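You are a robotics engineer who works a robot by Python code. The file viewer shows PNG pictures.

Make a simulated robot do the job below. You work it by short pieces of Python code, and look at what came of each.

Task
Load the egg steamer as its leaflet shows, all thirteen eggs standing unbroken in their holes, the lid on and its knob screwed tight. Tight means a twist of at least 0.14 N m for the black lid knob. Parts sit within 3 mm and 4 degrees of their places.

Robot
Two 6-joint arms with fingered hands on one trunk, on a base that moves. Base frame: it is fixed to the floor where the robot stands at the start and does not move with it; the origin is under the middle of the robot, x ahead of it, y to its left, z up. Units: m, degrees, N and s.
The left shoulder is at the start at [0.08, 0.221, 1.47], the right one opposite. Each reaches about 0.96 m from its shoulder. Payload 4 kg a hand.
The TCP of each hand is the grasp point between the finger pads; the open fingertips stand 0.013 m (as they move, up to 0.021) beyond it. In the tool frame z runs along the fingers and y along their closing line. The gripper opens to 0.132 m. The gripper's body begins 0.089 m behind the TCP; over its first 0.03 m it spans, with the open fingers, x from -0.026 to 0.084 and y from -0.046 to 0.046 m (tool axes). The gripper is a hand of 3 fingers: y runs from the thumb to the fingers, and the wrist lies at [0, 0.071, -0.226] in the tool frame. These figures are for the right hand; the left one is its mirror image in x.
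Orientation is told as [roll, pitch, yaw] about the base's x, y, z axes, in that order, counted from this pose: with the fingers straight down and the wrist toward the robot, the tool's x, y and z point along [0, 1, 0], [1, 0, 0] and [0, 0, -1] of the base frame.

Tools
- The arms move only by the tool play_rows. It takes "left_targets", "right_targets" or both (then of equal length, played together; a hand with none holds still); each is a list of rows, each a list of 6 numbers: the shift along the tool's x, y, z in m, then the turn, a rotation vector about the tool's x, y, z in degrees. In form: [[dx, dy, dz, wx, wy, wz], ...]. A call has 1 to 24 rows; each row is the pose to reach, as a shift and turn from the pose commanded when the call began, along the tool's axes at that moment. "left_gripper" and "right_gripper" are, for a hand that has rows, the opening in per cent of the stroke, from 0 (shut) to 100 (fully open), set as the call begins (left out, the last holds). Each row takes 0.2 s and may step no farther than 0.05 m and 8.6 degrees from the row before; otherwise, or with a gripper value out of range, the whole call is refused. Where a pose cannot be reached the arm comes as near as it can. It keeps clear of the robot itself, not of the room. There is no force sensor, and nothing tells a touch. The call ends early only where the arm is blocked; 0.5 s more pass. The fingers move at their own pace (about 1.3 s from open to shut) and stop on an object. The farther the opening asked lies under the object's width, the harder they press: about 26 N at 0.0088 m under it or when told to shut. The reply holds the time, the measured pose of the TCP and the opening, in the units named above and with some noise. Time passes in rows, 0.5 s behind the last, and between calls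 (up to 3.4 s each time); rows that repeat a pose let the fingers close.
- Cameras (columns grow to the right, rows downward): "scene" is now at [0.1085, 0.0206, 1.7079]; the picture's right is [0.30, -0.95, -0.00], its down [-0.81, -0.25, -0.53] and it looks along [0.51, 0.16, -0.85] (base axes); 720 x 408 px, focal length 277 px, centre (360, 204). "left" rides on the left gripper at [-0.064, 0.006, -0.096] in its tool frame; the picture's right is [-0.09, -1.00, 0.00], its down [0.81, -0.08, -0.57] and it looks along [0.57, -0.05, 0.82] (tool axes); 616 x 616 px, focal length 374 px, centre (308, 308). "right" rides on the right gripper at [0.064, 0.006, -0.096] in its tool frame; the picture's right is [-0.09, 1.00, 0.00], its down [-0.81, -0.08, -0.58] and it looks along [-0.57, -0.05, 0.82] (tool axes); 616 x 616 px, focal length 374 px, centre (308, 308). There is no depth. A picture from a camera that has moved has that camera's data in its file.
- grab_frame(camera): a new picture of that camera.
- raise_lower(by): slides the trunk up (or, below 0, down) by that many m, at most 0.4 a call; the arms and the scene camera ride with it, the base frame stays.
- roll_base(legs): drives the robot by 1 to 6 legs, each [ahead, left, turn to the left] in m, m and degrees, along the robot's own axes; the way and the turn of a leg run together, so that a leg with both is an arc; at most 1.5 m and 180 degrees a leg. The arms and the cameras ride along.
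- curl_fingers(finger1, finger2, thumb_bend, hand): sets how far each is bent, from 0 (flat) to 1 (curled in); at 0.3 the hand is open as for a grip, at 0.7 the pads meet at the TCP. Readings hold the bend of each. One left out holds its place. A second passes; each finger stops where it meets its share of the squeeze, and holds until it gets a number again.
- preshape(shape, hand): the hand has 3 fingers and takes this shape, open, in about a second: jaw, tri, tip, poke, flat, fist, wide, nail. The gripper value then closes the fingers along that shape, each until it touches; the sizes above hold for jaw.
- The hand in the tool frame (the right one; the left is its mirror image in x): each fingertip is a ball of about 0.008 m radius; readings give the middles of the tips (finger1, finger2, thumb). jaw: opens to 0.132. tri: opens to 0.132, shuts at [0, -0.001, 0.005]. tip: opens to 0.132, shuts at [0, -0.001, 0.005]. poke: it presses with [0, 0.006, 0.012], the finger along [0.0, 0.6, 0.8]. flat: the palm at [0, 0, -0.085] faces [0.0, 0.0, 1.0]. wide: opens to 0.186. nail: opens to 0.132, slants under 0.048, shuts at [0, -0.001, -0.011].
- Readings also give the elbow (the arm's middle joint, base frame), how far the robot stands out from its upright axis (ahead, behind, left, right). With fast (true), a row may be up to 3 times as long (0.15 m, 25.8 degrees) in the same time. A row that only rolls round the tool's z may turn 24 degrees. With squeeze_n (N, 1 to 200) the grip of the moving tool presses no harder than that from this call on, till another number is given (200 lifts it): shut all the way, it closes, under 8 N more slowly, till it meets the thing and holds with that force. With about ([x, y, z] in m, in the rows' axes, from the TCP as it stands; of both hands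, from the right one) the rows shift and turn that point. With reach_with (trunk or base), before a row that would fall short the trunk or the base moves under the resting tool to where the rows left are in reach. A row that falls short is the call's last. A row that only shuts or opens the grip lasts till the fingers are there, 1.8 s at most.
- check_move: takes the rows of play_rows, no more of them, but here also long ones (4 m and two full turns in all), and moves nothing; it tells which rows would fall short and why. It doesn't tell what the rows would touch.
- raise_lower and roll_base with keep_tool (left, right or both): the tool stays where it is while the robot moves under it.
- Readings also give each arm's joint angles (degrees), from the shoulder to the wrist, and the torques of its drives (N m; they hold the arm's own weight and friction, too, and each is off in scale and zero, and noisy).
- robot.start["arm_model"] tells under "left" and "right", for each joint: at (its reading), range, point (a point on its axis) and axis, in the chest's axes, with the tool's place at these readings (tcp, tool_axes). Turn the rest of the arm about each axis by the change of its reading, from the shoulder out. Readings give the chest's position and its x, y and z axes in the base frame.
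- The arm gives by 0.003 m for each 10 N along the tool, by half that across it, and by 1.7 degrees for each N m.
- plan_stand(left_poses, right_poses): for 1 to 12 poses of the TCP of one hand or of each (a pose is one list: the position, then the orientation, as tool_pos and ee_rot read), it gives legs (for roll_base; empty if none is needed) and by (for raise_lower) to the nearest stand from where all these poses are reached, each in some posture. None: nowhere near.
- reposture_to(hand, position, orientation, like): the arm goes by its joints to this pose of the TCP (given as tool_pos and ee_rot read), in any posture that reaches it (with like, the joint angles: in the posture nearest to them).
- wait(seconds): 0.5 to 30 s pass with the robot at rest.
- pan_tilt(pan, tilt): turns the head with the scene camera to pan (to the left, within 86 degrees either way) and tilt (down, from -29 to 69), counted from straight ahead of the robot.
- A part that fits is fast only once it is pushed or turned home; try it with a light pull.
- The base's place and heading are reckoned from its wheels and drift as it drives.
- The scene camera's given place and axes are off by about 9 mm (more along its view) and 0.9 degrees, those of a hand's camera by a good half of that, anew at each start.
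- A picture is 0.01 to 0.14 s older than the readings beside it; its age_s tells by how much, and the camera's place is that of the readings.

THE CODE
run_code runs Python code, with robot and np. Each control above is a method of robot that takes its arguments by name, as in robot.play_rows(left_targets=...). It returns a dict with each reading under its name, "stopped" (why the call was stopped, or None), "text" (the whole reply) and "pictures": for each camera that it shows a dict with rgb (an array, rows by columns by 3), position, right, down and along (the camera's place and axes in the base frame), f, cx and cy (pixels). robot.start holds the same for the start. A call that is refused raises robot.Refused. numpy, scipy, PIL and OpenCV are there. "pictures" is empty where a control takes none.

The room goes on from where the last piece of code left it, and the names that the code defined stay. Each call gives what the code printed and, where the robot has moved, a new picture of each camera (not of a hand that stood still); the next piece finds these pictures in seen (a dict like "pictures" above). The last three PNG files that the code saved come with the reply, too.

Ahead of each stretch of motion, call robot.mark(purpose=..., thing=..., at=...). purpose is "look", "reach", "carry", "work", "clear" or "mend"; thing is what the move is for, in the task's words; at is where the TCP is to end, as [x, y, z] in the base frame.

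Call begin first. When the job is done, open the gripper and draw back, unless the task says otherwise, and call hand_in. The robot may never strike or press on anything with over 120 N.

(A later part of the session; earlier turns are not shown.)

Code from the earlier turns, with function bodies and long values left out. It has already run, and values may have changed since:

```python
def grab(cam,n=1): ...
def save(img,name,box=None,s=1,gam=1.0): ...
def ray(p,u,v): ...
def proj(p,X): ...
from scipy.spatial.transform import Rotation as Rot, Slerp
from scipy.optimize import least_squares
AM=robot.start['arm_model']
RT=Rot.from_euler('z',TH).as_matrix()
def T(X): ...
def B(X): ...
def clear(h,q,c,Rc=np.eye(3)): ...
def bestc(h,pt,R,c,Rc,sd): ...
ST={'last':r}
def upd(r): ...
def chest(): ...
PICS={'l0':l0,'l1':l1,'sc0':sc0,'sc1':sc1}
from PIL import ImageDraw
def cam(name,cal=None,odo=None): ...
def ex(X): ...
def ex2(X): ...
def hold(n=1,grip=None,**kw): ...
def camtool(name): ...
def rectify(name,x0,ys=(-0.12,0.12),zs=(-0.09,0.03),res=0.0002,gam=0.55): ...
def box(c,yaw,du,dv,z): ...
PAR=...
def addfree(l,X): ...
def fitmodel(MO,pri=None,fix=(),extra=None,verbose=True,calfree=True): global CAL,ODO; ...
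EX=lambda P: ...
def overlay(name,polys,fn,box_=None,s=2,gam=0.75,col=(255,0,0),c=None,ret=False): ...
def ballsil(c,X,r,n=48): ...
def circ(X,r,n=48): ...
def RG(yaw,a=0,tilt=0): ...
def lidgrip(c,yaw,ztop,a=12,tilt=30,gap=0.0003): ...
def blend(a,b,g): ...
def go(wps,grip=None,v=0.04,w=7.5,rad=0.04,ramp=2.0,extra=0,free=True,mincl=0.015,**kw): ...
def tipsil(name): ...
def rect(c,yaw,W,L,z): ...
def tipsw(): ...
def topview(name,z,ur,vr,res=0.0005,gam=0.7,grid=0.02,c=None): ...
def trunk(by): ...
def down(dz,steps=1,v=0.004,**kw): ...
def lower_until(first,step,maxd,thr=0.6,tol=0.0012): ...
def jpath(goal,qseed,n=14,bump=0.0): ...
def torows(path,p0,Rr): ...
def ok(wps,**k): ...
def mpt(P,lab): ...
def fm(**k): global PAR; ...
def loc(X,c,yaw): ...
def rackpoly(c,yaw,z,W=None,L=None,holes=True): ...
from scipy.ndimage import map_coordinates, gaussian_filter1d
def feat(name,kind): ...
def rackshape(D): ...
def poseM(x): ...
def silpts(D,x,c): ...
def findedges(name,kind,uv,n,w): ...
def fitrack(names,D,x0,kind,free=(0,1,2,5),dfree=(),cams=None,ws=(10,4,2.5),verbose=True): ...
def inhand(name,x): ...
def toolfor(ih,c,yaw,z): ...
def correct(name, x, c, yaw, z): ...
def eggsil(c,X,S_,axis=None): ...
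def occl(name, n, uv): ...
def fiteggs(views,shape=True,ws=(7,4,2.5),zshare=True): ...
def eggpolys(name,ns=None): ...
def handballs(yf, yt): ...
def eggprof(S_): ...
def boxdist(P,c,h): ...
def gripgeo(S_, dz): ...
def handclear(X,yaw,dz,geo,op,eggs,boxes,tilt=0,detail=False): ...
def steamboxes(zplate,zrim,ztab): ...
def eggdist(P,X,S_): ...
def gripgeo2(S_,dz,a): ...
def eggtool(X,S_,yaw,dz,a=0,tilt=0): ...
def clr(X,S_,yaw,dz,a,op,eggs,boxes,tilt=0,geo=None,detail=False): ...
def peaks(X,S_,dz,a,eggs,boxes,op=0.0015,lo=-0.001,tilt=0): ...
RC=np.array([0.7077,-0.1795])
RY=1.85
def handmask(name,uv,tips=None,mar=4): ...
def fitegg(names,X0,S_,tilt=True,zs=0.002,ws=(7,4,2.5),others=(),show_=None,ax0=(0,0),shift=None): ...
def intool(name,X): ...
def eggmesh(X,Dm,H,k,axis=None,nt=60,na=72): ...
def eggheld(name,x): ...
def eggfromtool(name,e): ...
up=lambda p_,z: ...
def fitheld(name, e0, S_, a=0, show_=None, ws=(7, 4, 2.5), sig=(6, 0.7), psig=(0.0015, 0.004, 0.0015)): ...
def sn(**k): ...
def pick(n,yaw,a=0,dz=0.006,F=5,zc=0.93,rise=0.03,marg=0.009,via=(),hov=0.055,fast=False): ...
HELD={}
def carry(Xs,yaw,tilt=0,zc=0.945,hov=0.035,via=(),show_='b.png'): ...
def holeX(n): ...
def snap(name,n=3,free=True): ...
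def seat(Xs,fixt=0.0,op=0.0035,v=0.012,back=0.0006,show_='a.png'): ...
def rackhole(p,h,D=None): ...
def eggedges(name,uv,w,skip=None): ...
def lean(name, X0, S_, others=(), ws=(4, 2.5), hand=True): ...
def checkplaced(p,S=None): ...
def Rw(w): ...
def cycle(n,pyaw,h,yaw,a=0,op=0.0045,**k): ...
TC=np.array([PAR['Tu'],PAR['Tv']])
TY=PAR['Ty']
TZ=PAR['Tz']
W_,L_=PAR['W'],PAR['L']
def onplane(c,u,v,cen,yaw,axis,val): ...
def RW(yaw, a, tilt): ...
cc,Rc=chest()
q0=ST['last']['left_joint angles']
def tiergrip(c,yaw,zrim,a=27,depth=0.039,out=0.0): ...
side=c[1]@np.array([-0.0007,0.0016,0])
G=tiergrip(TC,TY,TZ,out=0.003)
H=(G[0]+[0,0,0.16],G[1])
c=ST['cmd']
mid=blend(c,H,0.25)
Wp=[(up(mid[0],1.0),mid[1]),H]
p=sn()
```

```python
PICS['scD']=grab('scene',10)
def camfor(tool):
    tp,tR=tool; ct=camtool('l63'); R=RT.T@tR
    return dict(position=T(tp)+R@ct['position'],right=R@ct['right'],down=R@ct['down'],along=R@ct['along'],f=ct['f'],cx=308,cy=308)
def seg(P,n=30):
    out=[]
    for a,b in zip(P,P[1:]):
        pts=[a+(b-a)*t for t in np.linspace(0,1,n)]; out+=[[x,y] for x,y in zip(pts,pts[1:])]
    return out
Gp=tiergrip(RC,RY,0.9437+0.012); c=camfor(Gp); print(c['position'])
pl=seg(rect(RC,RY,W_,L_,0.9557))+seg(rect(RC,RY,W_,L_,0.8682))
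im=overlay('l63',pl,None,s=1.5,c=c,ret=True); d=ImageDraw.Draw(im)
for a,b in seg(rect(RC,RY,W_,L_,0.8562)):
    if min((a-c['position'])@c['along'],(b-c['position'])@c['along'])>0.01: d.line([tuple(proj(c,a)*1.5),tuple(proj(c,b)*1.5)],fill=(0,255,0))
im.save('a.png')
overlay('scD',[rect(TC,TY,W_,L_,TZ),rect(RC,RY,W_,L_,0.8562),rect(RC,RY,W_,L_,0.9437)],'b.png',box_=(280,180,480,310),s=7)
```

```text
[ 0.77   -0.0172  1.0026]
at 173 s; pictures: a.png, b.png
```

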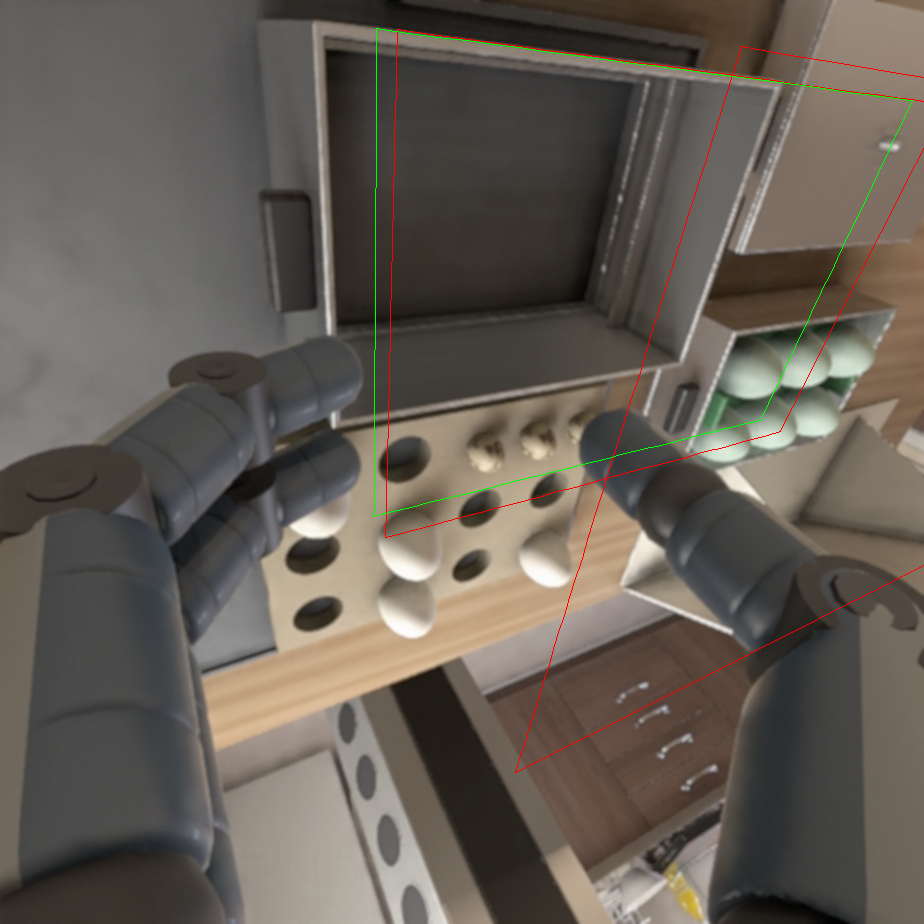

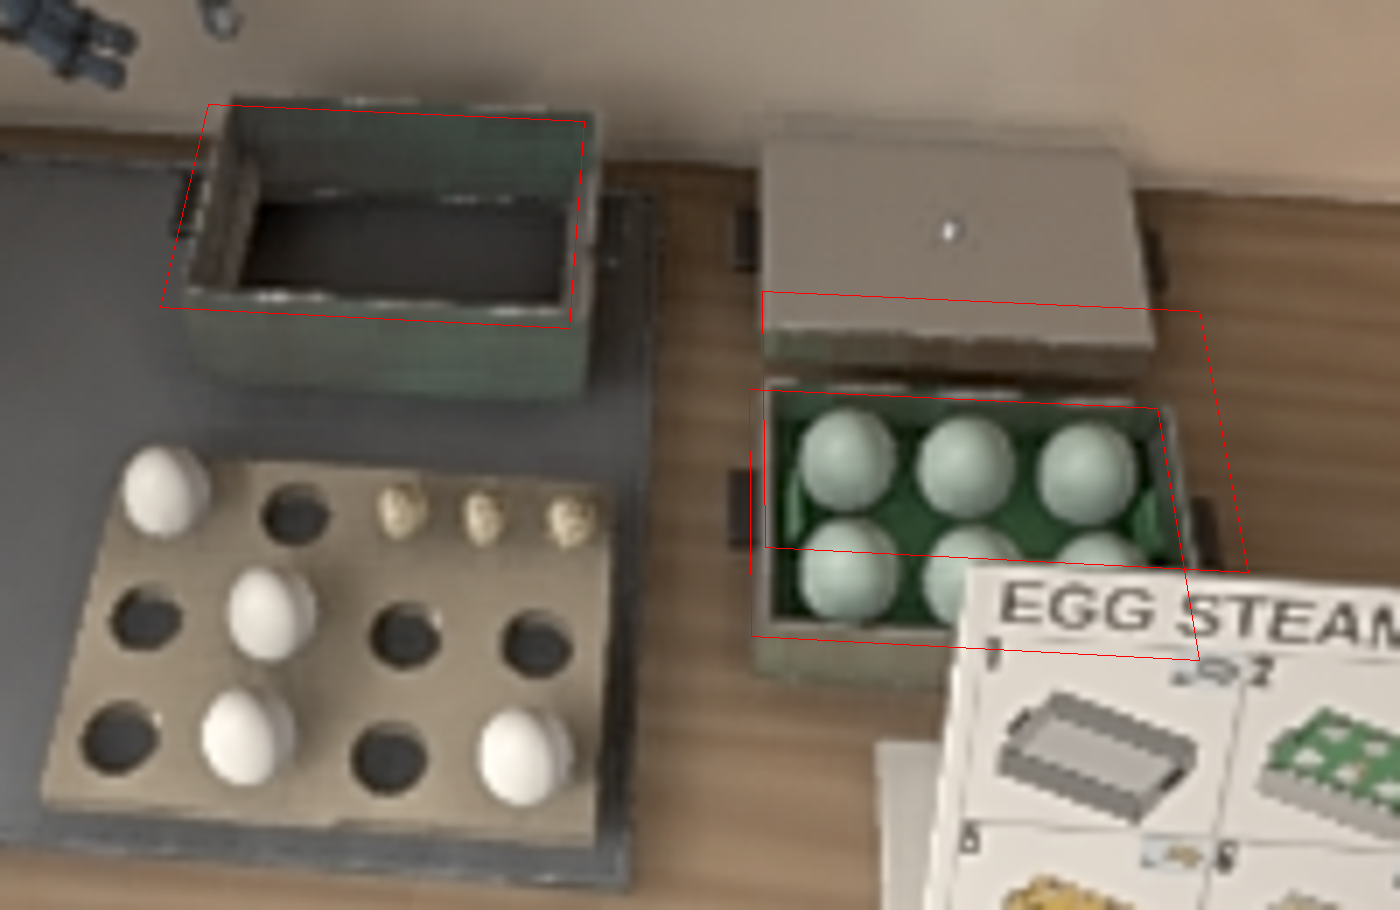

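```python
r=trunk(-0.16)
p=sn(); overlay(p,seg(rect(TC,TY,W_,L_,TZ))+seg(rect(TC,TY,W_,L_,PAR['Tb'])),'a.png',s=2,gam=0.6); print(p)
Rz=Rot.from_euler('z',TY,degrees=True).as_matrix(); print('tips rel. wall',((tipsw()-box(TC,TY,0,L_/2-0.0015,TZ))@Rz).round(4))
```

```text
t 176.1 TCP(table) [0.8412 0.2445 0.8627] rpy(table) [-0.1 27.1 91.6] w 0.0488 q [45.0, 48.6, 0.0, 38.2, 64.6, -108.4, 78.0] chest z 1.3093
  meas-cmd mm [-1.2  0.   0.7] [-0.95, 21.72, -0.33, 5.8, 0.8, -0.14, -0.1]
l64
tips rel. wall [[ 0.0108  0.0314 -0.0534]
 [-0.0131  0.0324 -0.0531]
 [-0.0008 -0.026  -0.0227]]
at 176 s; pictures: scene, right, left, a.png
```

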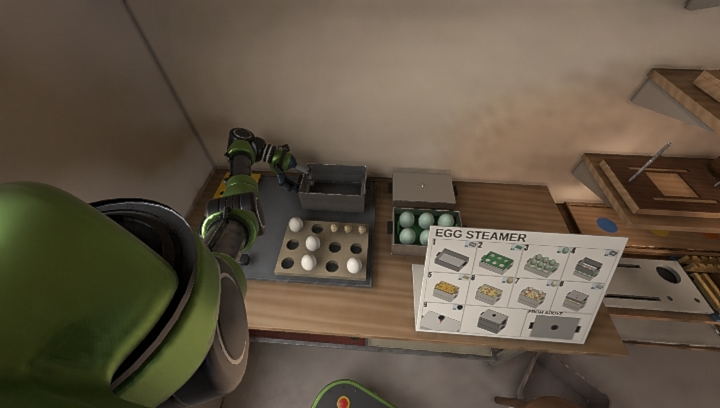

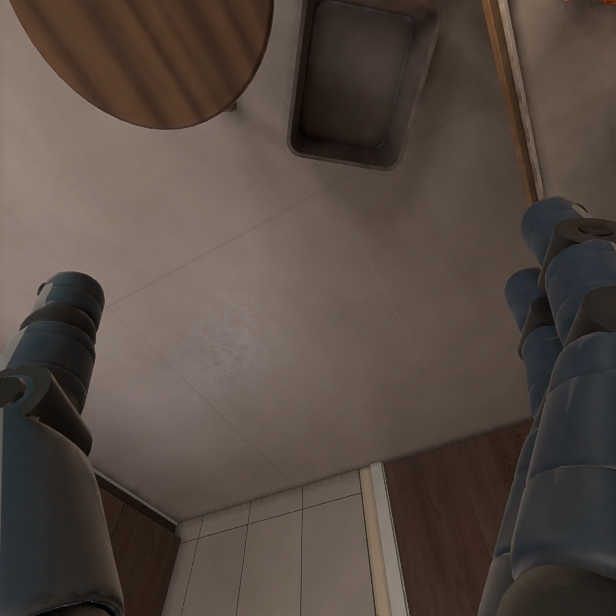

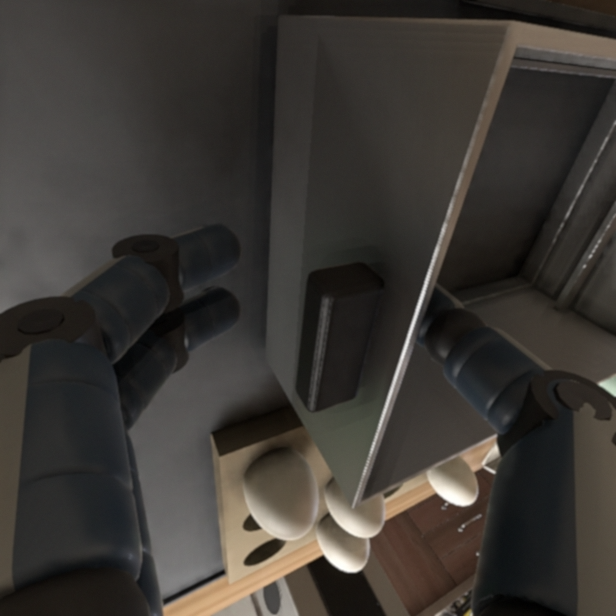

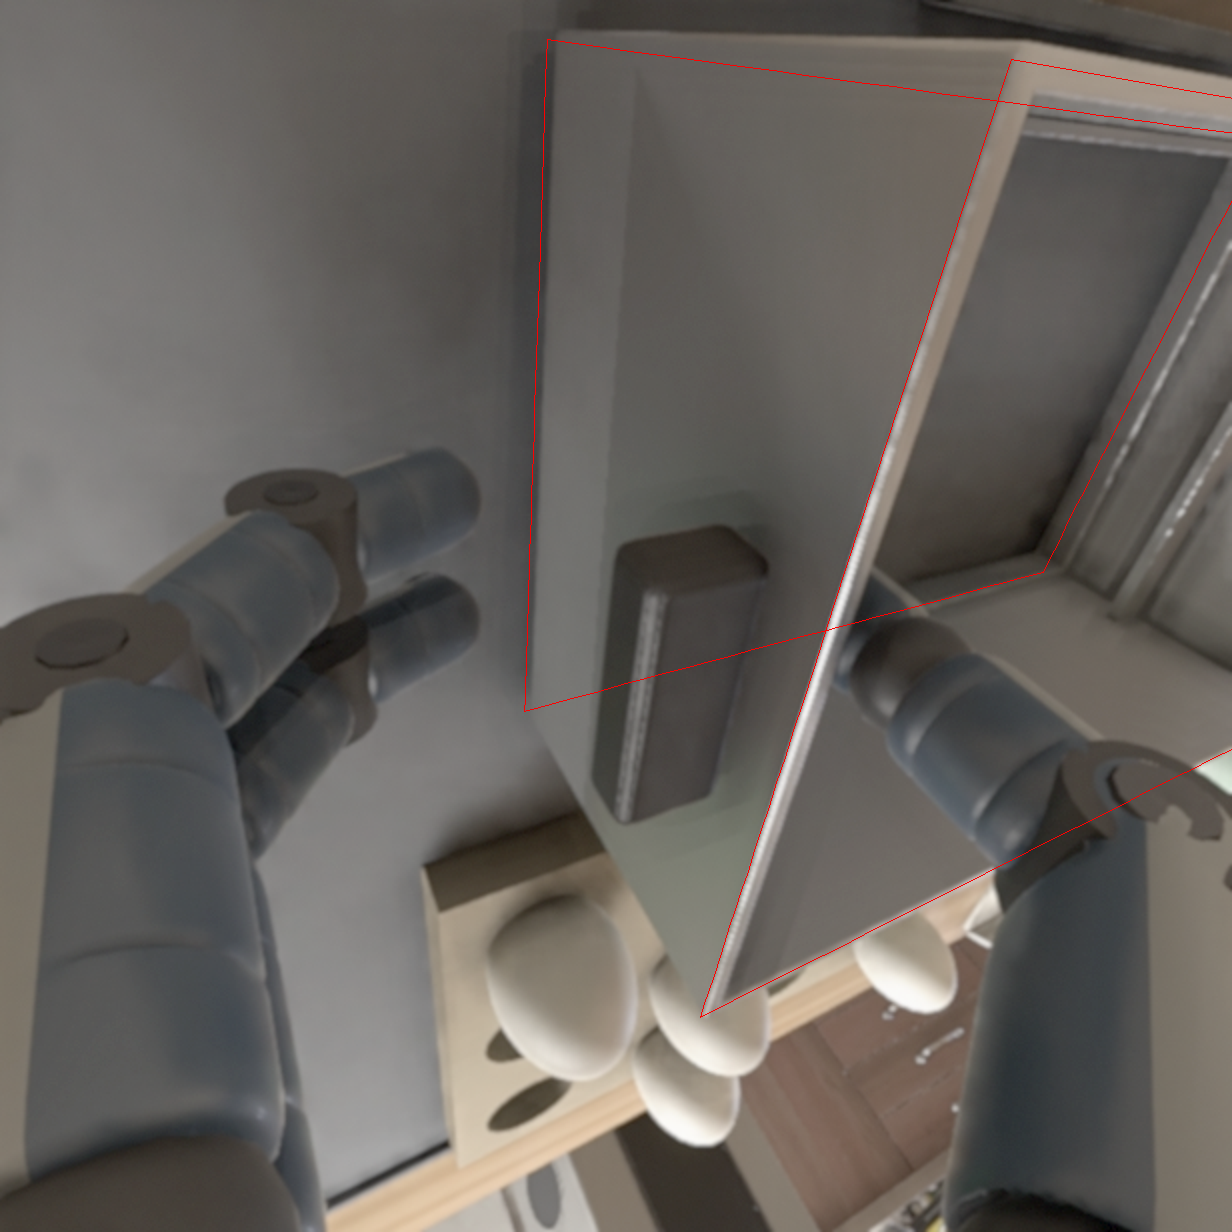

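```python
def edgepts(name,uv,nr,w,sgn=0,sig=1.0,thr=0.8):
    f=PICS[name]['f32']; s=np.arange(-w-3,w+3.01,0.25); xy=uv[:,None,:]+s[None,:,None]*nr[:,None,:]-0.5; tg=np.c_[-nr[:,1],nr[:,0]][:,None,:]
    pr=sum(np.stack([map_coordinates(f[...,i],[(xy+t*tg)[...,1],(xy+t*tg)[...,0]],order=1,mode='nearest') for i in range(3)],-1) for t in(-3,-1.5,0,1.5,3))/5
    g3=gaussian_filter1d(pr,4*sig,axis=1,order=1)*4; g=np.linalg.norm(g3,axis=2)
    if sgn: g=g*(np.sign(g3.sum(2))==sgn)
    k=g[:,12:-12].argmax(1)+12; i=np.arange(len(uv))
    a,b,c_=g[i,k-1],g[i,k],g[i,k+1]; sub=np.clip(0.5*(a-c_)/(a-2*b+c_-1e-9),-.5,.5)
    return uv+(s[k]+0.25*sub)[:,None]*nr,(b>thr)&(k>12)&(k<len(s)-13)&(uv.min(1)>4)&(uv.max(1)<612)
def segproj(S,x,c,n=24):
    o,R=poseM(x); out=[]
    for a,b,ins,*_ in S:
        t=np.linspace(0.03,0.97,n)[:,None]; P=(np.array(a)*(1-t)+np.array(b)*t)@R.T+o; okk=(P-c['position'])@c['along']>0.015
        uv=proj(c,P); tg=proj(c,P+R@(np.array(b)-a)*1e-3)-uv; nr=np.c_[tg[:,1],-tg[:,0]]; nr/=np.linalg.norm(nr,axis=1)[:,None]
        nr*=np.sign(((proj(c,P+R@np.array(ins)*1e-4)-uv)*nr).sum(1))[:,None]; out.append((uv,nr,okk))
    return out
def fitedges(views,D,x0,free=(0,1,2,3,4,5),dfree=(),ws=(8,4,2),psig=(0.01,3),show_=None,verbose=True,cams=None,mask=None):
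    # views: (picture, function D -> segments (a,b,side,sign of the step toward that side))
    x=np.array(x0,float); D=dict(D); free=list(free); C=cams or [cam(n) for n,_ in views]; sc=np.array([psig[0]]*3+[psig[1]]*3)[free]; d0=np.array([D[k] for k in dfree])
    for w in ws:
        E=[]
        for (n,fs),c in zip(views,C):
            S=fs(D); e_=[]
            for (uv,nr,okk),s_ in zip(segproj(S,x,c),S):
                e,g=edgepts(n,uv,nr,w,s_[3]); g&=okk
                if 'tips' in PICS[n] and not (len(s_)>4 and s_[4]): g&=~handmask(n,uv)
                if mask: g&=~mask(uv)
                e_.append((e,g,nr))
            E.append(e_)
        def res(z,split=False):
            xx=x.copy(); xx[free]=z[:len(free)]; DD=dict(D); DD.update(zip(dfree,z[len(free):]))
            rr=[((uv-e)*nr).sum(1)[g] for (n,fs),c,e_ in zip(views,C,E) for (uv,_,_),(e,g,nr) in zip(segproj(fs(DD),xx,c),e_)]
            return rr if split else np.r_[np.concatenate(rr),(z[:len(free)]-np.array(x0)[free])/sc,(z[len(free):]-d0)/0.005]
        s=least_squares(res,np.r_[x[free],[D[k] for k in dfree]],loss='cauchy',f_scale=max(w/4,0.5),x_scale=np.r_[np.array([.001]*3+[.3]*3)[free],[.001]*len(dfree)],max_nfev=25)
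        x[free]=s.x[:len(free)]; D.update(zip(dfree,s.x[len(free):]))
    if verbose:
        sd=0.7*np.sqrt(np.diag(np.linalg.inv(s.jac.T@s.jac)))
        print('pose',x[:3].round(4),x[3:].round(2),{k:round(float(D[k]),4) for k in dfree},'sd',sd.round(4)); print('   ',[(len(r_),round(float(np.median(r_)),1)) if len(r_) else 0 for r_ in res(s.x,True)])
    if show_:
        n,fs=views[0]; o,R=poseM(x); im=overlay(n,sum([seg([R@np.array(a)+o,R@np.array(b)+o]) for a,b,*_ in fs(D)],[]),None,s=2,gam=0.6,c=C[0],ret=True); d=ImageDraw.Draw(im)
        for e,g,_ in E[0]:
            for u,v in e[g]*2: d.ellipse([u-2,v-2,u+2,v+2],outline=(0,255,0))
        im.save(show_)
    return x,D
DT=dict(W=W_,L=L_,t=0.003,H=0.0875,sp=0.007,Hs=0.091)
def tierheld(D):
    w,l,t,H=D['W']/2,D['L']/2,D['t'],D['H']
    return [((-w+t,l-t,0),(w-t,l-t,0),(0,-1,0),-1,1),      # gripped end, inner edge of the rim
            ((w,l,0),(w,l-0.05,0),(1,0,0),-1),((w-t,l-t,0),(w-t,l-0.05,0),(-1,0,0),-1),
            ((-w,l,0),(-w,l-0.15,0),(-1,0,0),0),
            ((w,l,0),(w,l,-H),(1,0,0),0),((-w,l,0),(-w,l,-H),(-1,0,0),0),((-w,l,-H),(w,l,-H),(0,0,-1),0),
            ((-w+D['sp'],-l+D['sp'],-D['Hs']),(w-D['sp'],-l+D['sp'],-D['Hs']),(0,1,0),0)]
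def rimsegs(D):
    w,l,t=D['W']/2,D['L']/2,D['t']; S=[]
    for s in(-1,1):
        S+=[((s*w,-l,0),(s*w,l,0),(s,0,0),-1),((s*(w-t),-l+t,0),(s*(w-t),l-t,0),(-s,0,0),-1),((-w,s*l,0),(w,s*l,0),(0,s,0),-1),((-w+t,s*(l-t),0),(w-t,s*(l-t),0),(0,-s,0),-1)]
    return S
x0=[*TC,TZ,0,0,TY]
x,D=fitedges([('l63',rimsegs)],DT,x0,free=(0,1,2,5),dfree=('t',),ws=(4,2),show_='b.png')
x,D=fitedges([('l64',tierheld)],DT,x0,free=(0,1,2,5),dfree=('t','H','sp'),ws=(10,5,2),show_='a.png')
x,D=fitedges([('l64',tierheld)],D,x,dfree=('sp',),ws=(5,2))
```

```text
pose [0.8468 0.1352 0.8988] [0.   0.   1.74] {'t': 0.0035} sd [0.0001 0.0001 0.0002 0.044  0.0001]
    [(23, -0.2), (23, 0.1), (24, -0.1), (24, -0.6), (24, -0.1), (24, 0.1), (16, 0.1), (12, -0.0)]
pose [0.8471 0.1341 0.8968] [0.  0.  1.8] {'t': 0.0042, 'H': 0.0832, 'sp': 0.0038} sd [0.0001 0.0001 0.0001 0.0578 0.     0.0002 0.0002]
    [(24, 0.0), (13, -0.2), (15, -0.0), (9, 0.0), (24, 0.2), (23, 0.0), (24, -0.0), (22, 0.0)]
pose [0.8471 0.1341 0.8968] [-0.02  0.01  1.79] {'sp': 0.004} sd [0.0001 0.0001 0.0002 0.0711 0.0501 0.0679 0.0007]
    [(24, -0.0), (13, -0.2), (15, -0.0), (9, 0.1), (24, 0.2), (23, 0.0), (24, -0.1), (22, 0.0)]
at 176 s; pictures: b.png, a.png
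```

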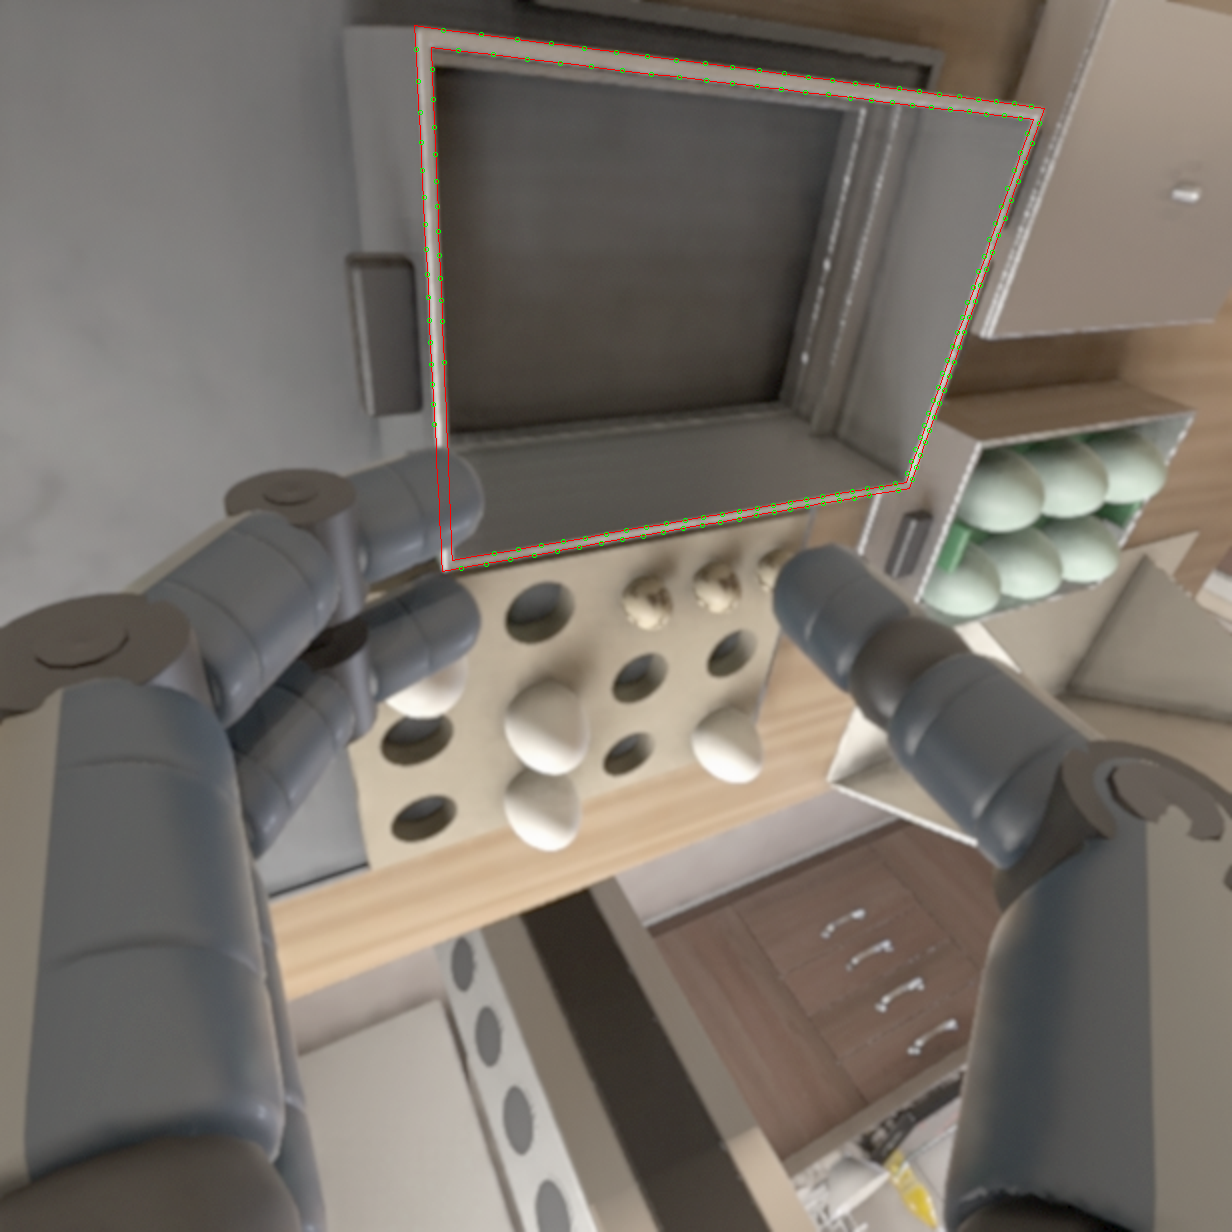

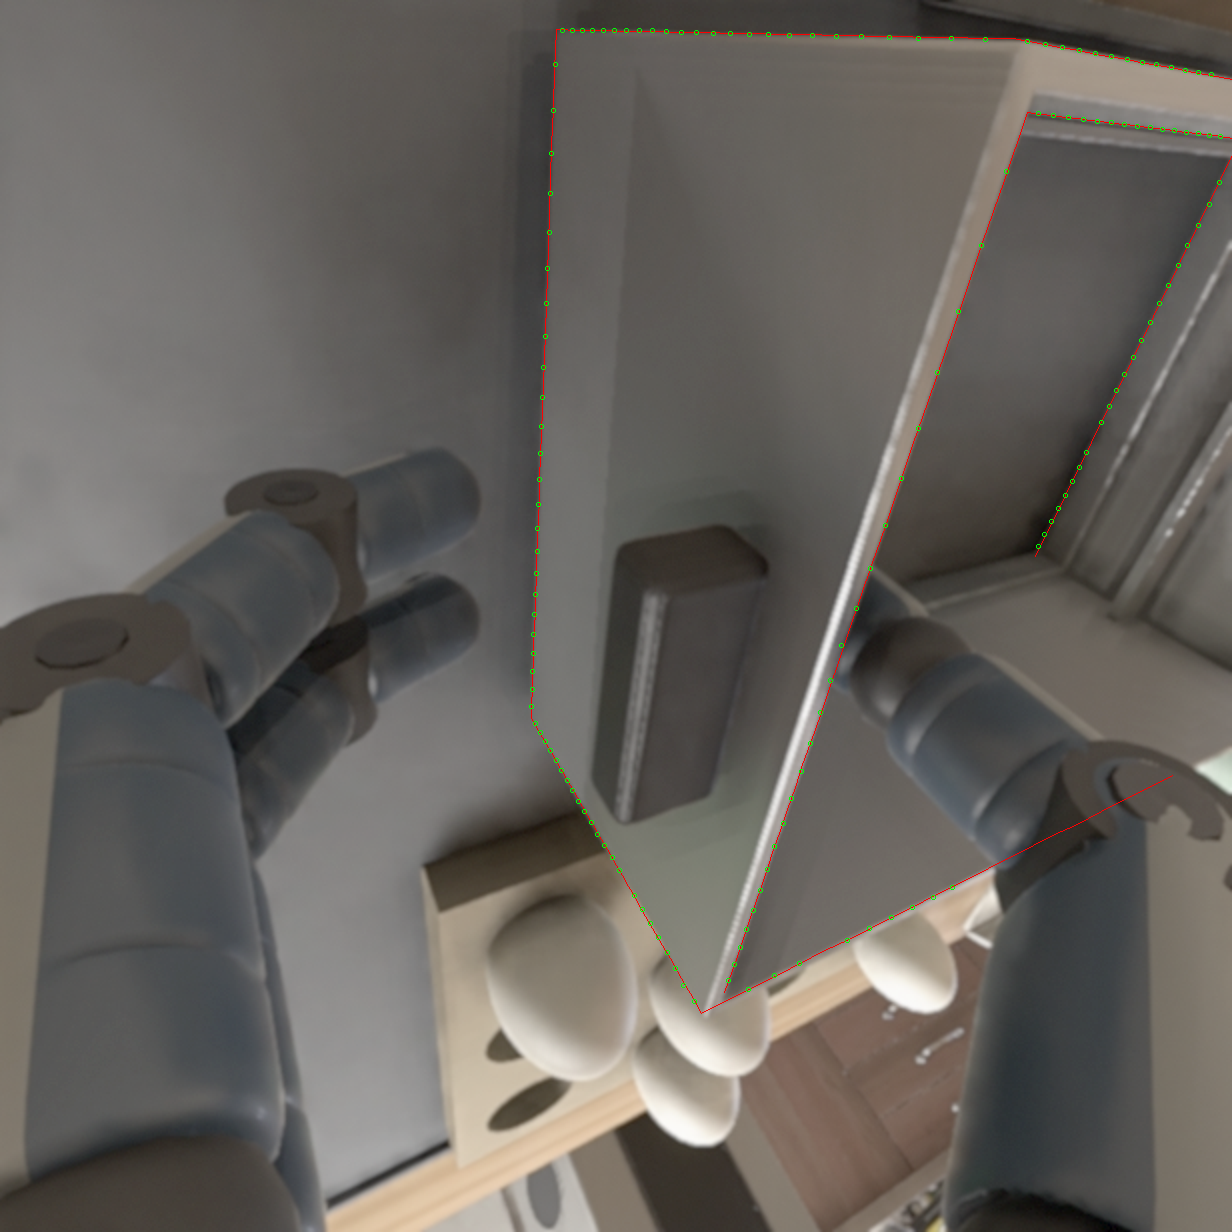

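```python
_th=tierheld
def tierheld(D): S=_th(D); return S[:2]+S[3:]
DT['t']=0.0031
x,DT=fitedges([('l64',tierheld)],DT,x,free=(0,1,2,5),dfree=('H','sp'),ws=(5,2))
XT0,_=fitedges([('l64',tierheld)],DT,x,ws=(3,2))
Gn=tiergrip(x[:2],x[5],x[2],out=0.0); tp,tR=PICS['l64']['tool']; c=ST['cmd']
d=Gn[0]-tp; print('shift',T(d)); R=Gn[1]@tR.T@c[1]
r=go([(c[0]+d,R)],grip=0,extra=3,free=False,squeeze_n=200,ramp=1)
p=sn(free=False); x1,_=fitedges([(p,tierheld)],DT,x,ws=(16,8,4,2),show_='a.png'); print(p,r['left_width'])
```

```text
pose [0.8475 0.1344 0.8962] [-0.02  0.01  2.01] {'H': 0.082, 'sp': 0.0023} sd [0.0001 0.0001 0.0001 0.0861 0.0003 0.0003]
    [(21, 0.0), (14, -0.4), (9, -1.7), (24, 0.4), (24, 0.1), (23, -0.1), (22, -0.0)]
pose [0.8473 0.1343 0.8961] [-0.04  0.11  1.9 ] {} sd [0.0001 0.0001 0.0001 0.0291 0.0645 0.0871]
    [(22, 0.0), (14, -0.1), (9, -1.7), (24, 0.3), (22, 0.2), (24, -0.2), (22, -0.1)]
shift [ 0.0016 -0.0028 -0.0016]
rows 5 err 0.0 leaflet clear 0.361 jump 1 qend [  44.   49.    0.   39.   65. -108.   79.] min [  44.   49.    0.   39.   65. -108.   79.] max [  44.   49.    0.   39.   65. -108.   79.]
t 178.6 TCP(table) [0.8435 0.2419 0.8606] rpy(table) [ 0. 27. 92.] w 0.0015 q [44.8, 48.2, 0.0, 38.8, 64.8, -107.9, 78.5] chest z 1.3092
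  meas-cmd mm [-0.5  0.3  0.1] deg [-0.06 -0.03 -0.03] tips [[-0.0119, 0.009, 0.0051], [0.0113, 0.0078, 0.0058], [-0.0001, -0.0119, 0.0032]] tq [-1.2, 21.32, -0.48, 5.78, 1.05, -0.31, -0.05]
pose [0.8472 0.1337 0.8959] [-0.08  0.12  2.02] {} sd [0.0001 0.0001 0.0001 0.0289 0.0672 0.0788]
    [(24, 0.0), (15, -0.1), (3, -2.1), (24, 0.1), (23, 0.0), (12, -0.0), (23, -0.1)]
l65 0.0015
at 179 s; pictures: scene, left, a.png
```

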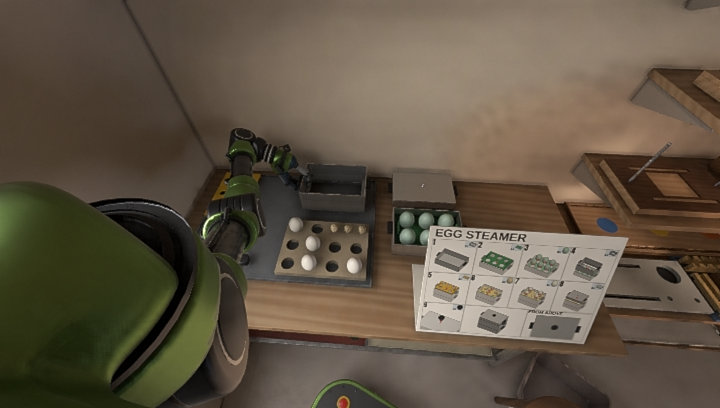

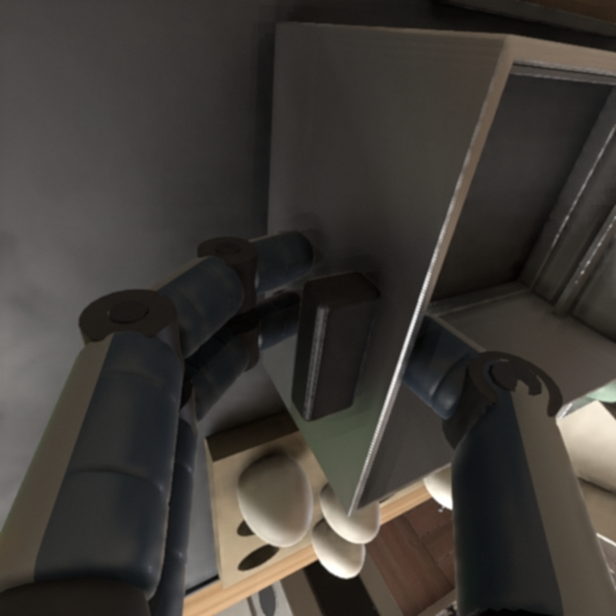

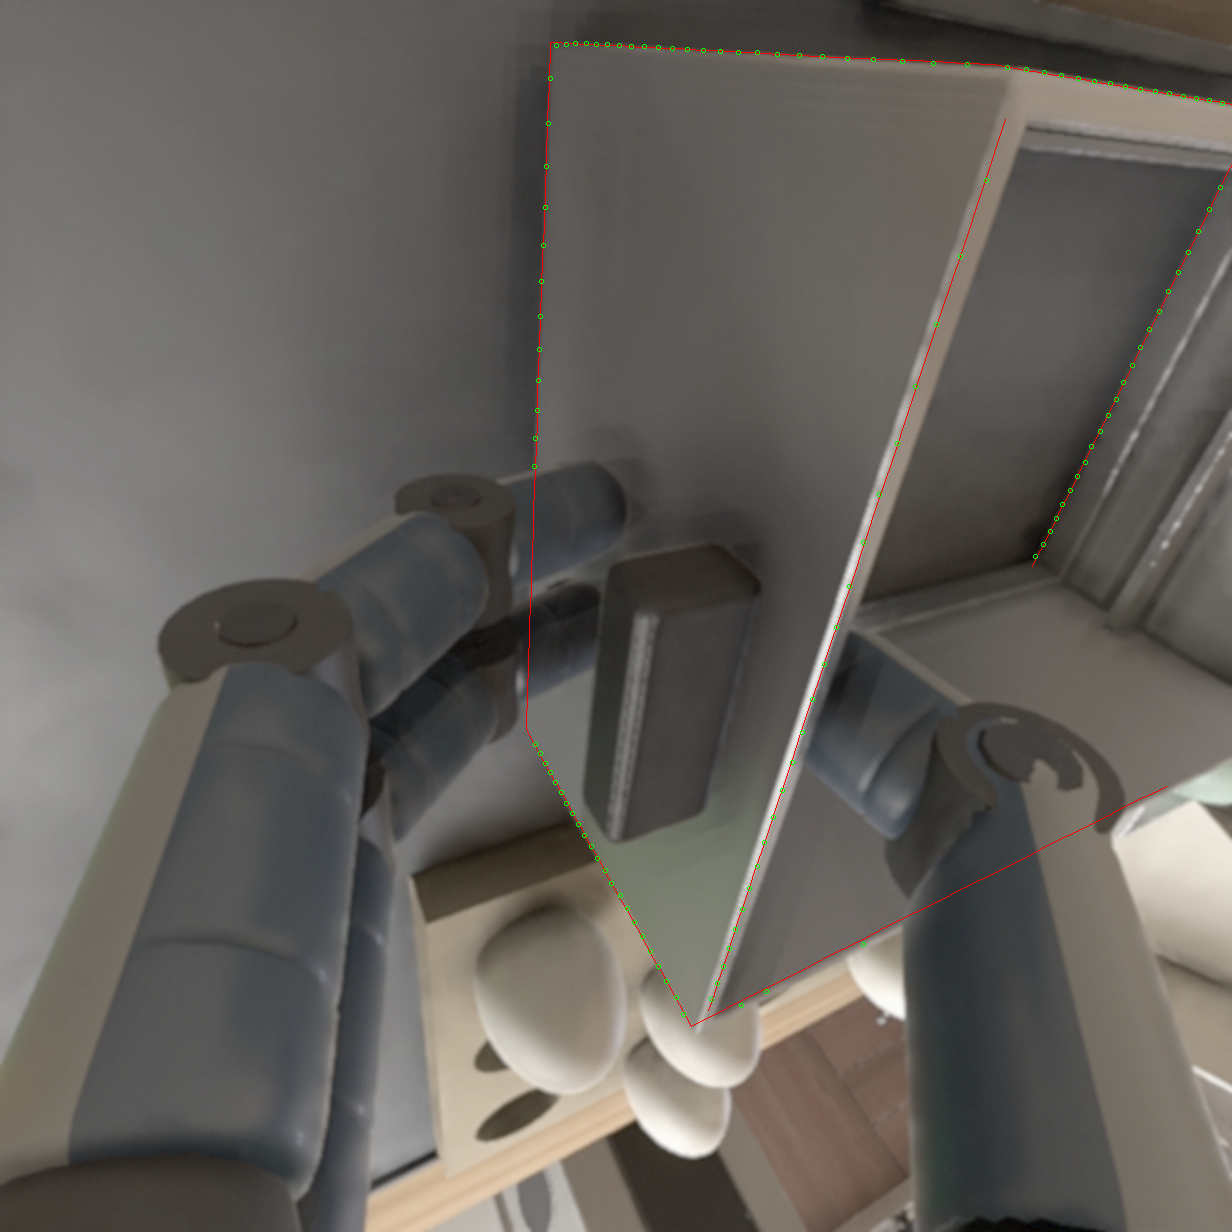

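```python
def tierheld(D):
    w,l,t,H=D['W']/2,D['L']/2,D['t'],D['H']
    return [((-0.01,l-t,0),(w-t,l-t,0),(0,-1,0),-1,1),
            ((w,l,0),(w,l-0.05,0),(1,0,0),-1),
            ((-w,l,0),(-w,l-0.15,0),(-1,0,0),0),
            ((w,l,0),(w,l,-H),(1,0,0),0),((-w,l,0),(-w,l,-H),(-1,0,0),0),((-w,l,-H),(w,l,-H),(0,0,-1),0),
            ((-w+D['sp'],-l+D['sp'],-D['Hs']),(w-D['sp'],-l+D['sp'],-D['Hs']),(0,1,0),0)]
def rimsil(D):
    # only the edges that are true outlines as seen from l63, plus the wall's foot
    w,l,t,H=D['W']/2,D['L']/2,D['t'],D['H']
    return [((w,-l,0),(w,l,0),(1,0,0),-1),((-w,-l,0),(-w,l,0),(-1,0,0),0),((-w,-l,0),(w,-l,0),(0,-1,0),0),((-w+t,l-t,0),(w-t,l-t,0),(0,-1,0),-1),((w,l,0),(w,l,-H),(1,0,0),0),((-w,l,-H),(w,l,-H),(0,0,-1),0),
            ((-w+D['sp'],-l+D['sp'],-D['Hs']),(w-D['sp'],-l+D['sp'],-D['Hs']),(0,1,0),0)]
D0=dict(W=0.1425,L=0.2145,t=0.0042,H=0.0832,sp=0.004,Hs=0.091); xs=[0.8471,0.1341,0.8968,0,0,1.79]
xa,Da=fitedges([('l63',rimsil)],D0,xs,free=(0,1,5),dfree=('W','L','t','H','sp'),ws=(4,2),show_='b.png')
xb,Db=fitedges([('l64',tierheld),('l63',rimsil)],D0,xs,free=(0,1,2,5),dfree=('W','L','t','H','sp'),ws=(4,2))
xc,Dc=fitedges([('l64',tierheld)],dict(D0,W=Da['W'],L=Da['L']),xs,free=(0,1,2,5),dfree=('t','H','sp'),ws=(4,2))
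xd,_=fitedges([('l65',tierheld)],Dc,xc,ws=(6,3,2),show_='a.png')
```

```text
pose [0.8462 0.1324 0.8968] [0.   0.   1.79] {'W': 0.1435, 'L': 0.2131, 't': 0.0011, 'H': 0.0938, 'sp': 0.0068} sd [0.0001 0.0007 0.0541 0.0002 0.0015 0.0015 0.0076 0.0003]
    [(24, -0.1), (21, -0.0), (24, -0.0), (13, -0.0), (24, 0.0), (13, -0.0), (24, -0.0)]
pose [0.8466 0.1339 0.898 ] [0.   0.   1.74] {'W': 0.1427, 'L': 0.213, 't': 0.0022, 'H': 0.0854, 'sp': 0.0062} sd [0.0001 0.0001 0.0001 0.0341 0.0002 0.0003 0.0002 0.0003 0.0003]
    [(23, -0.0), (12, 0.1), (5, 0.7), (24, -0.4), (23, 0.1), (24, 0.0), (23, 0.1), (24, 0.1), (21, -0.1), (24, -0.0), (13, -0.0), (24, 0.6), (13, -0.7), (24, -0.1)]
pose [0.8463 0.1335 0.8963] [0.   0.   1.76] {'t': 0.004, 'H': 0.0844, 'sp': 0.0033} sd [0.0001 0.0001 0.0001 0.0773 0.0002 0.0004 0.0003]
    [(23, -0.0), (13, -0.2), (10, 0.2), (24, 0.2), (23, -0.1), (24, -0.0), (23, -0.0)]
pose [0.8462 0.133  0.8962] [-0.04  0.07  1.86] {} sd [0.0001 0.0001 0.0001 0.0281 0.0542 0.0676]
    [(24, -0.0), (14, -0.1), (7, -0.3), (24, 0.0), (22, -0.0), (12, 0.0), (23, -0.1)]
at 179 s; pictures: b.png, a.png
```

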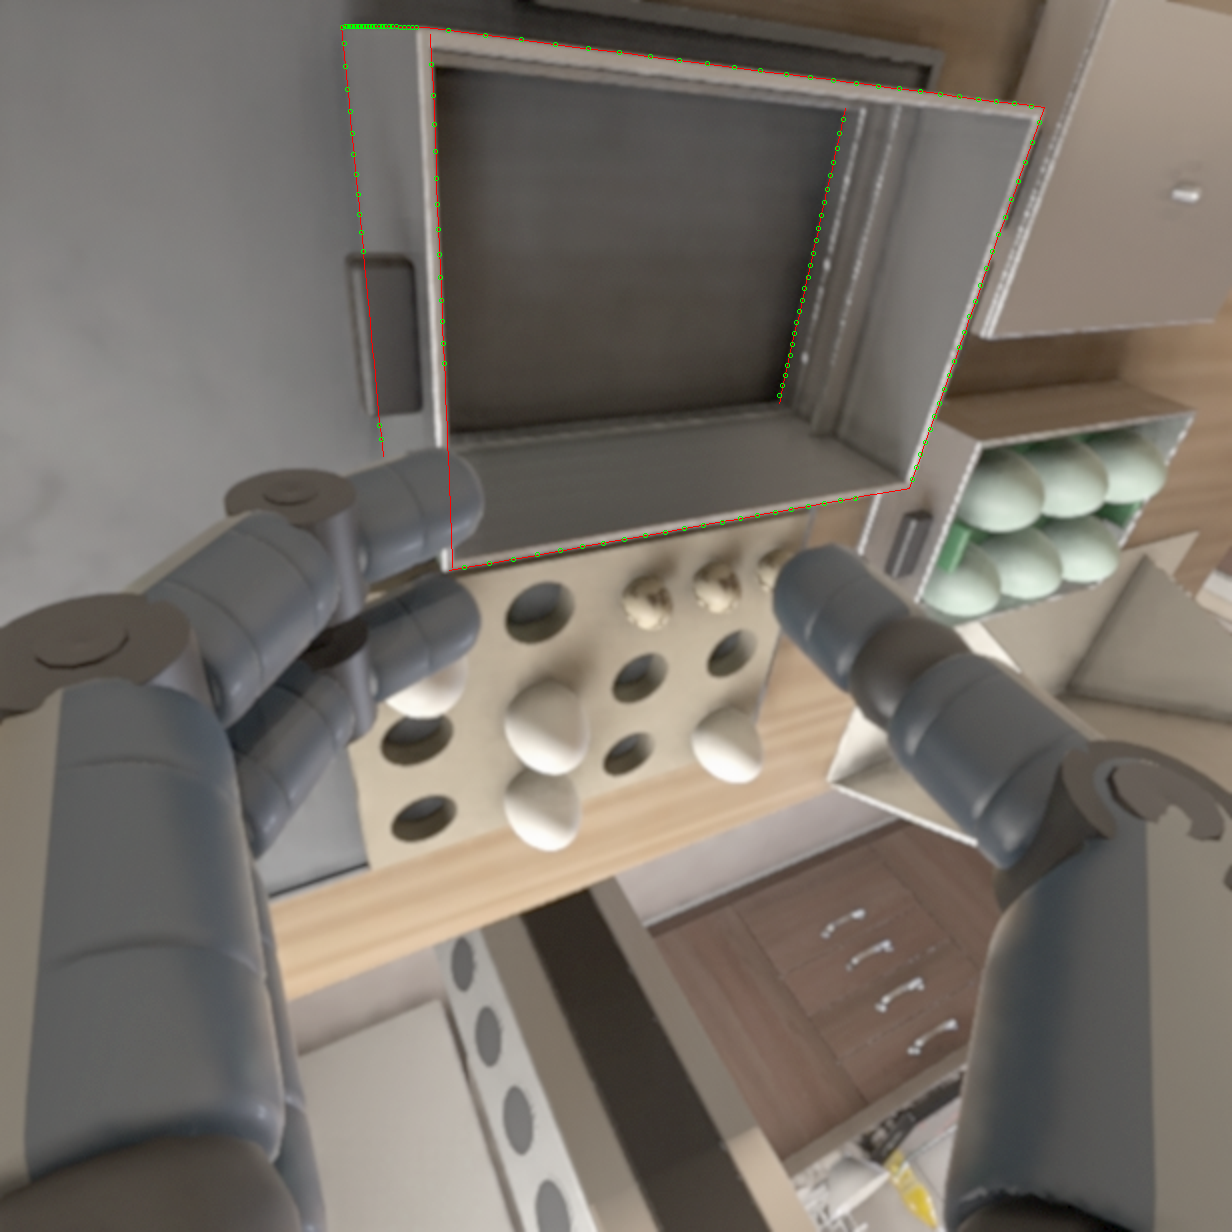

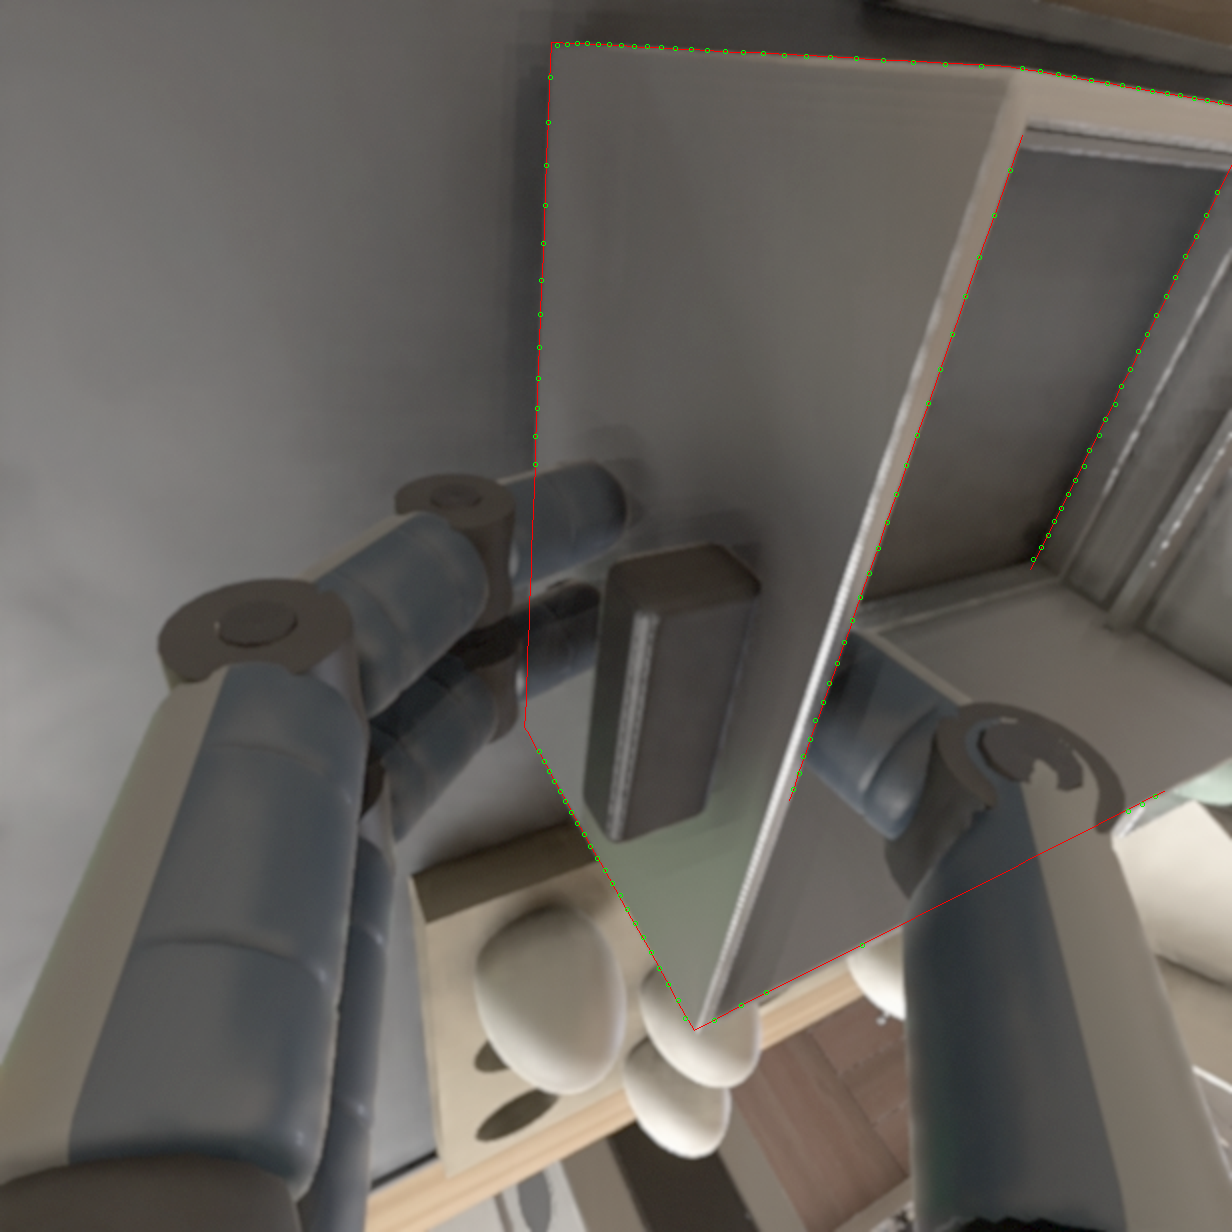

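```python
DT=Dc; IH0=inhand('l65',xd)
def predict(name,ih):
    tp,tR=PICS[name]['tool']; return np.r_[T(tp+tR@ih[0]),Rot.from_matrix(RT.T@tR@ih[1]).as_euler('xyz',degrees=True)]
def tierfit(p,ih,rolls=(0,),show_='a.png'):
    x0=predict(p,ih); best=None
    for ro in rolls:
        o,R=poseM(x0); piv=o+R@[0,DT['L']/2,-0.035]; dR=Rot.from_rotvec(R[:,0]*np.radians(ro)).as_matrix()
        xx=np.r_[piv+dR@(o-piv),Rot.from_matrix(dR@R).as_euler('xyz',degrees=True)]
        x,_=fitedges([(p,tierheld)],DT,xx,ws=(14,7,4,2),show_=show_)
    ih2=inhand(p,x); print('   turn in hand',Rot.from_matrix(ih[1].T@ih2[1]).as_rotvec(degrees=True).round(2)); return x,ih2
robot.mark(purpose='carry',thing='tier',at=list(map(float,tiergrip(RC,RY,0.9407)[0])))
c=ST['cmd']; r=go([(c[0]+[0,0,0.02],c[1])],v=0.007,free=False)
p=sn(free=False); print(p); x,IH=tierfit(p,IH0,(2,))
```

```text
rows 5 err 0.0 leaflet clear 0.36 jump 2 qend [  44.   48.    0.   44.   66. -109.   83.] min [  44.   48.    0.   39.   65. -109.   80.] max [  44.   48.    0.   44.   66. -108.   83.]
t 180.1 TCP(table) [0.8425 0.2425 0.882 ] rpy(table) [ 0.  26.7 91.9] w 0.0022 q [44.7, 47.0, 0.0, 44.5, 65.9, -109.6, 82.8] chest z 1.3093
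  meas-cmd mm [-1.5  0.9  1.5] deg [ 0.24 -0.02 -0.13] tips [[-0.0125, 0.0071, 0.0058], [0.0118, 0.0069, 0.0051], [-0.0006, -0.0099, 0.0037]] tq [-0.34, 23.27, -0.49, 6.72, 1.77, -0.35, 0.0]
l66
pose [0.8453 0.1325 0.9154] [1.14 0.11 1.69] {} sd [0.0001 0.0001 0.0001 0.0266 0.0613 0.0721]
    [(23, 0.0), (14, -0.2), (8, -1.4), (24, 0.2), (20, -0.1), (12, 0.2), (23, -0.0)]
   turn in hand [ 0.85  0.14 -0.1 ]
at 180 s; pictures: scene, left, a.png
```

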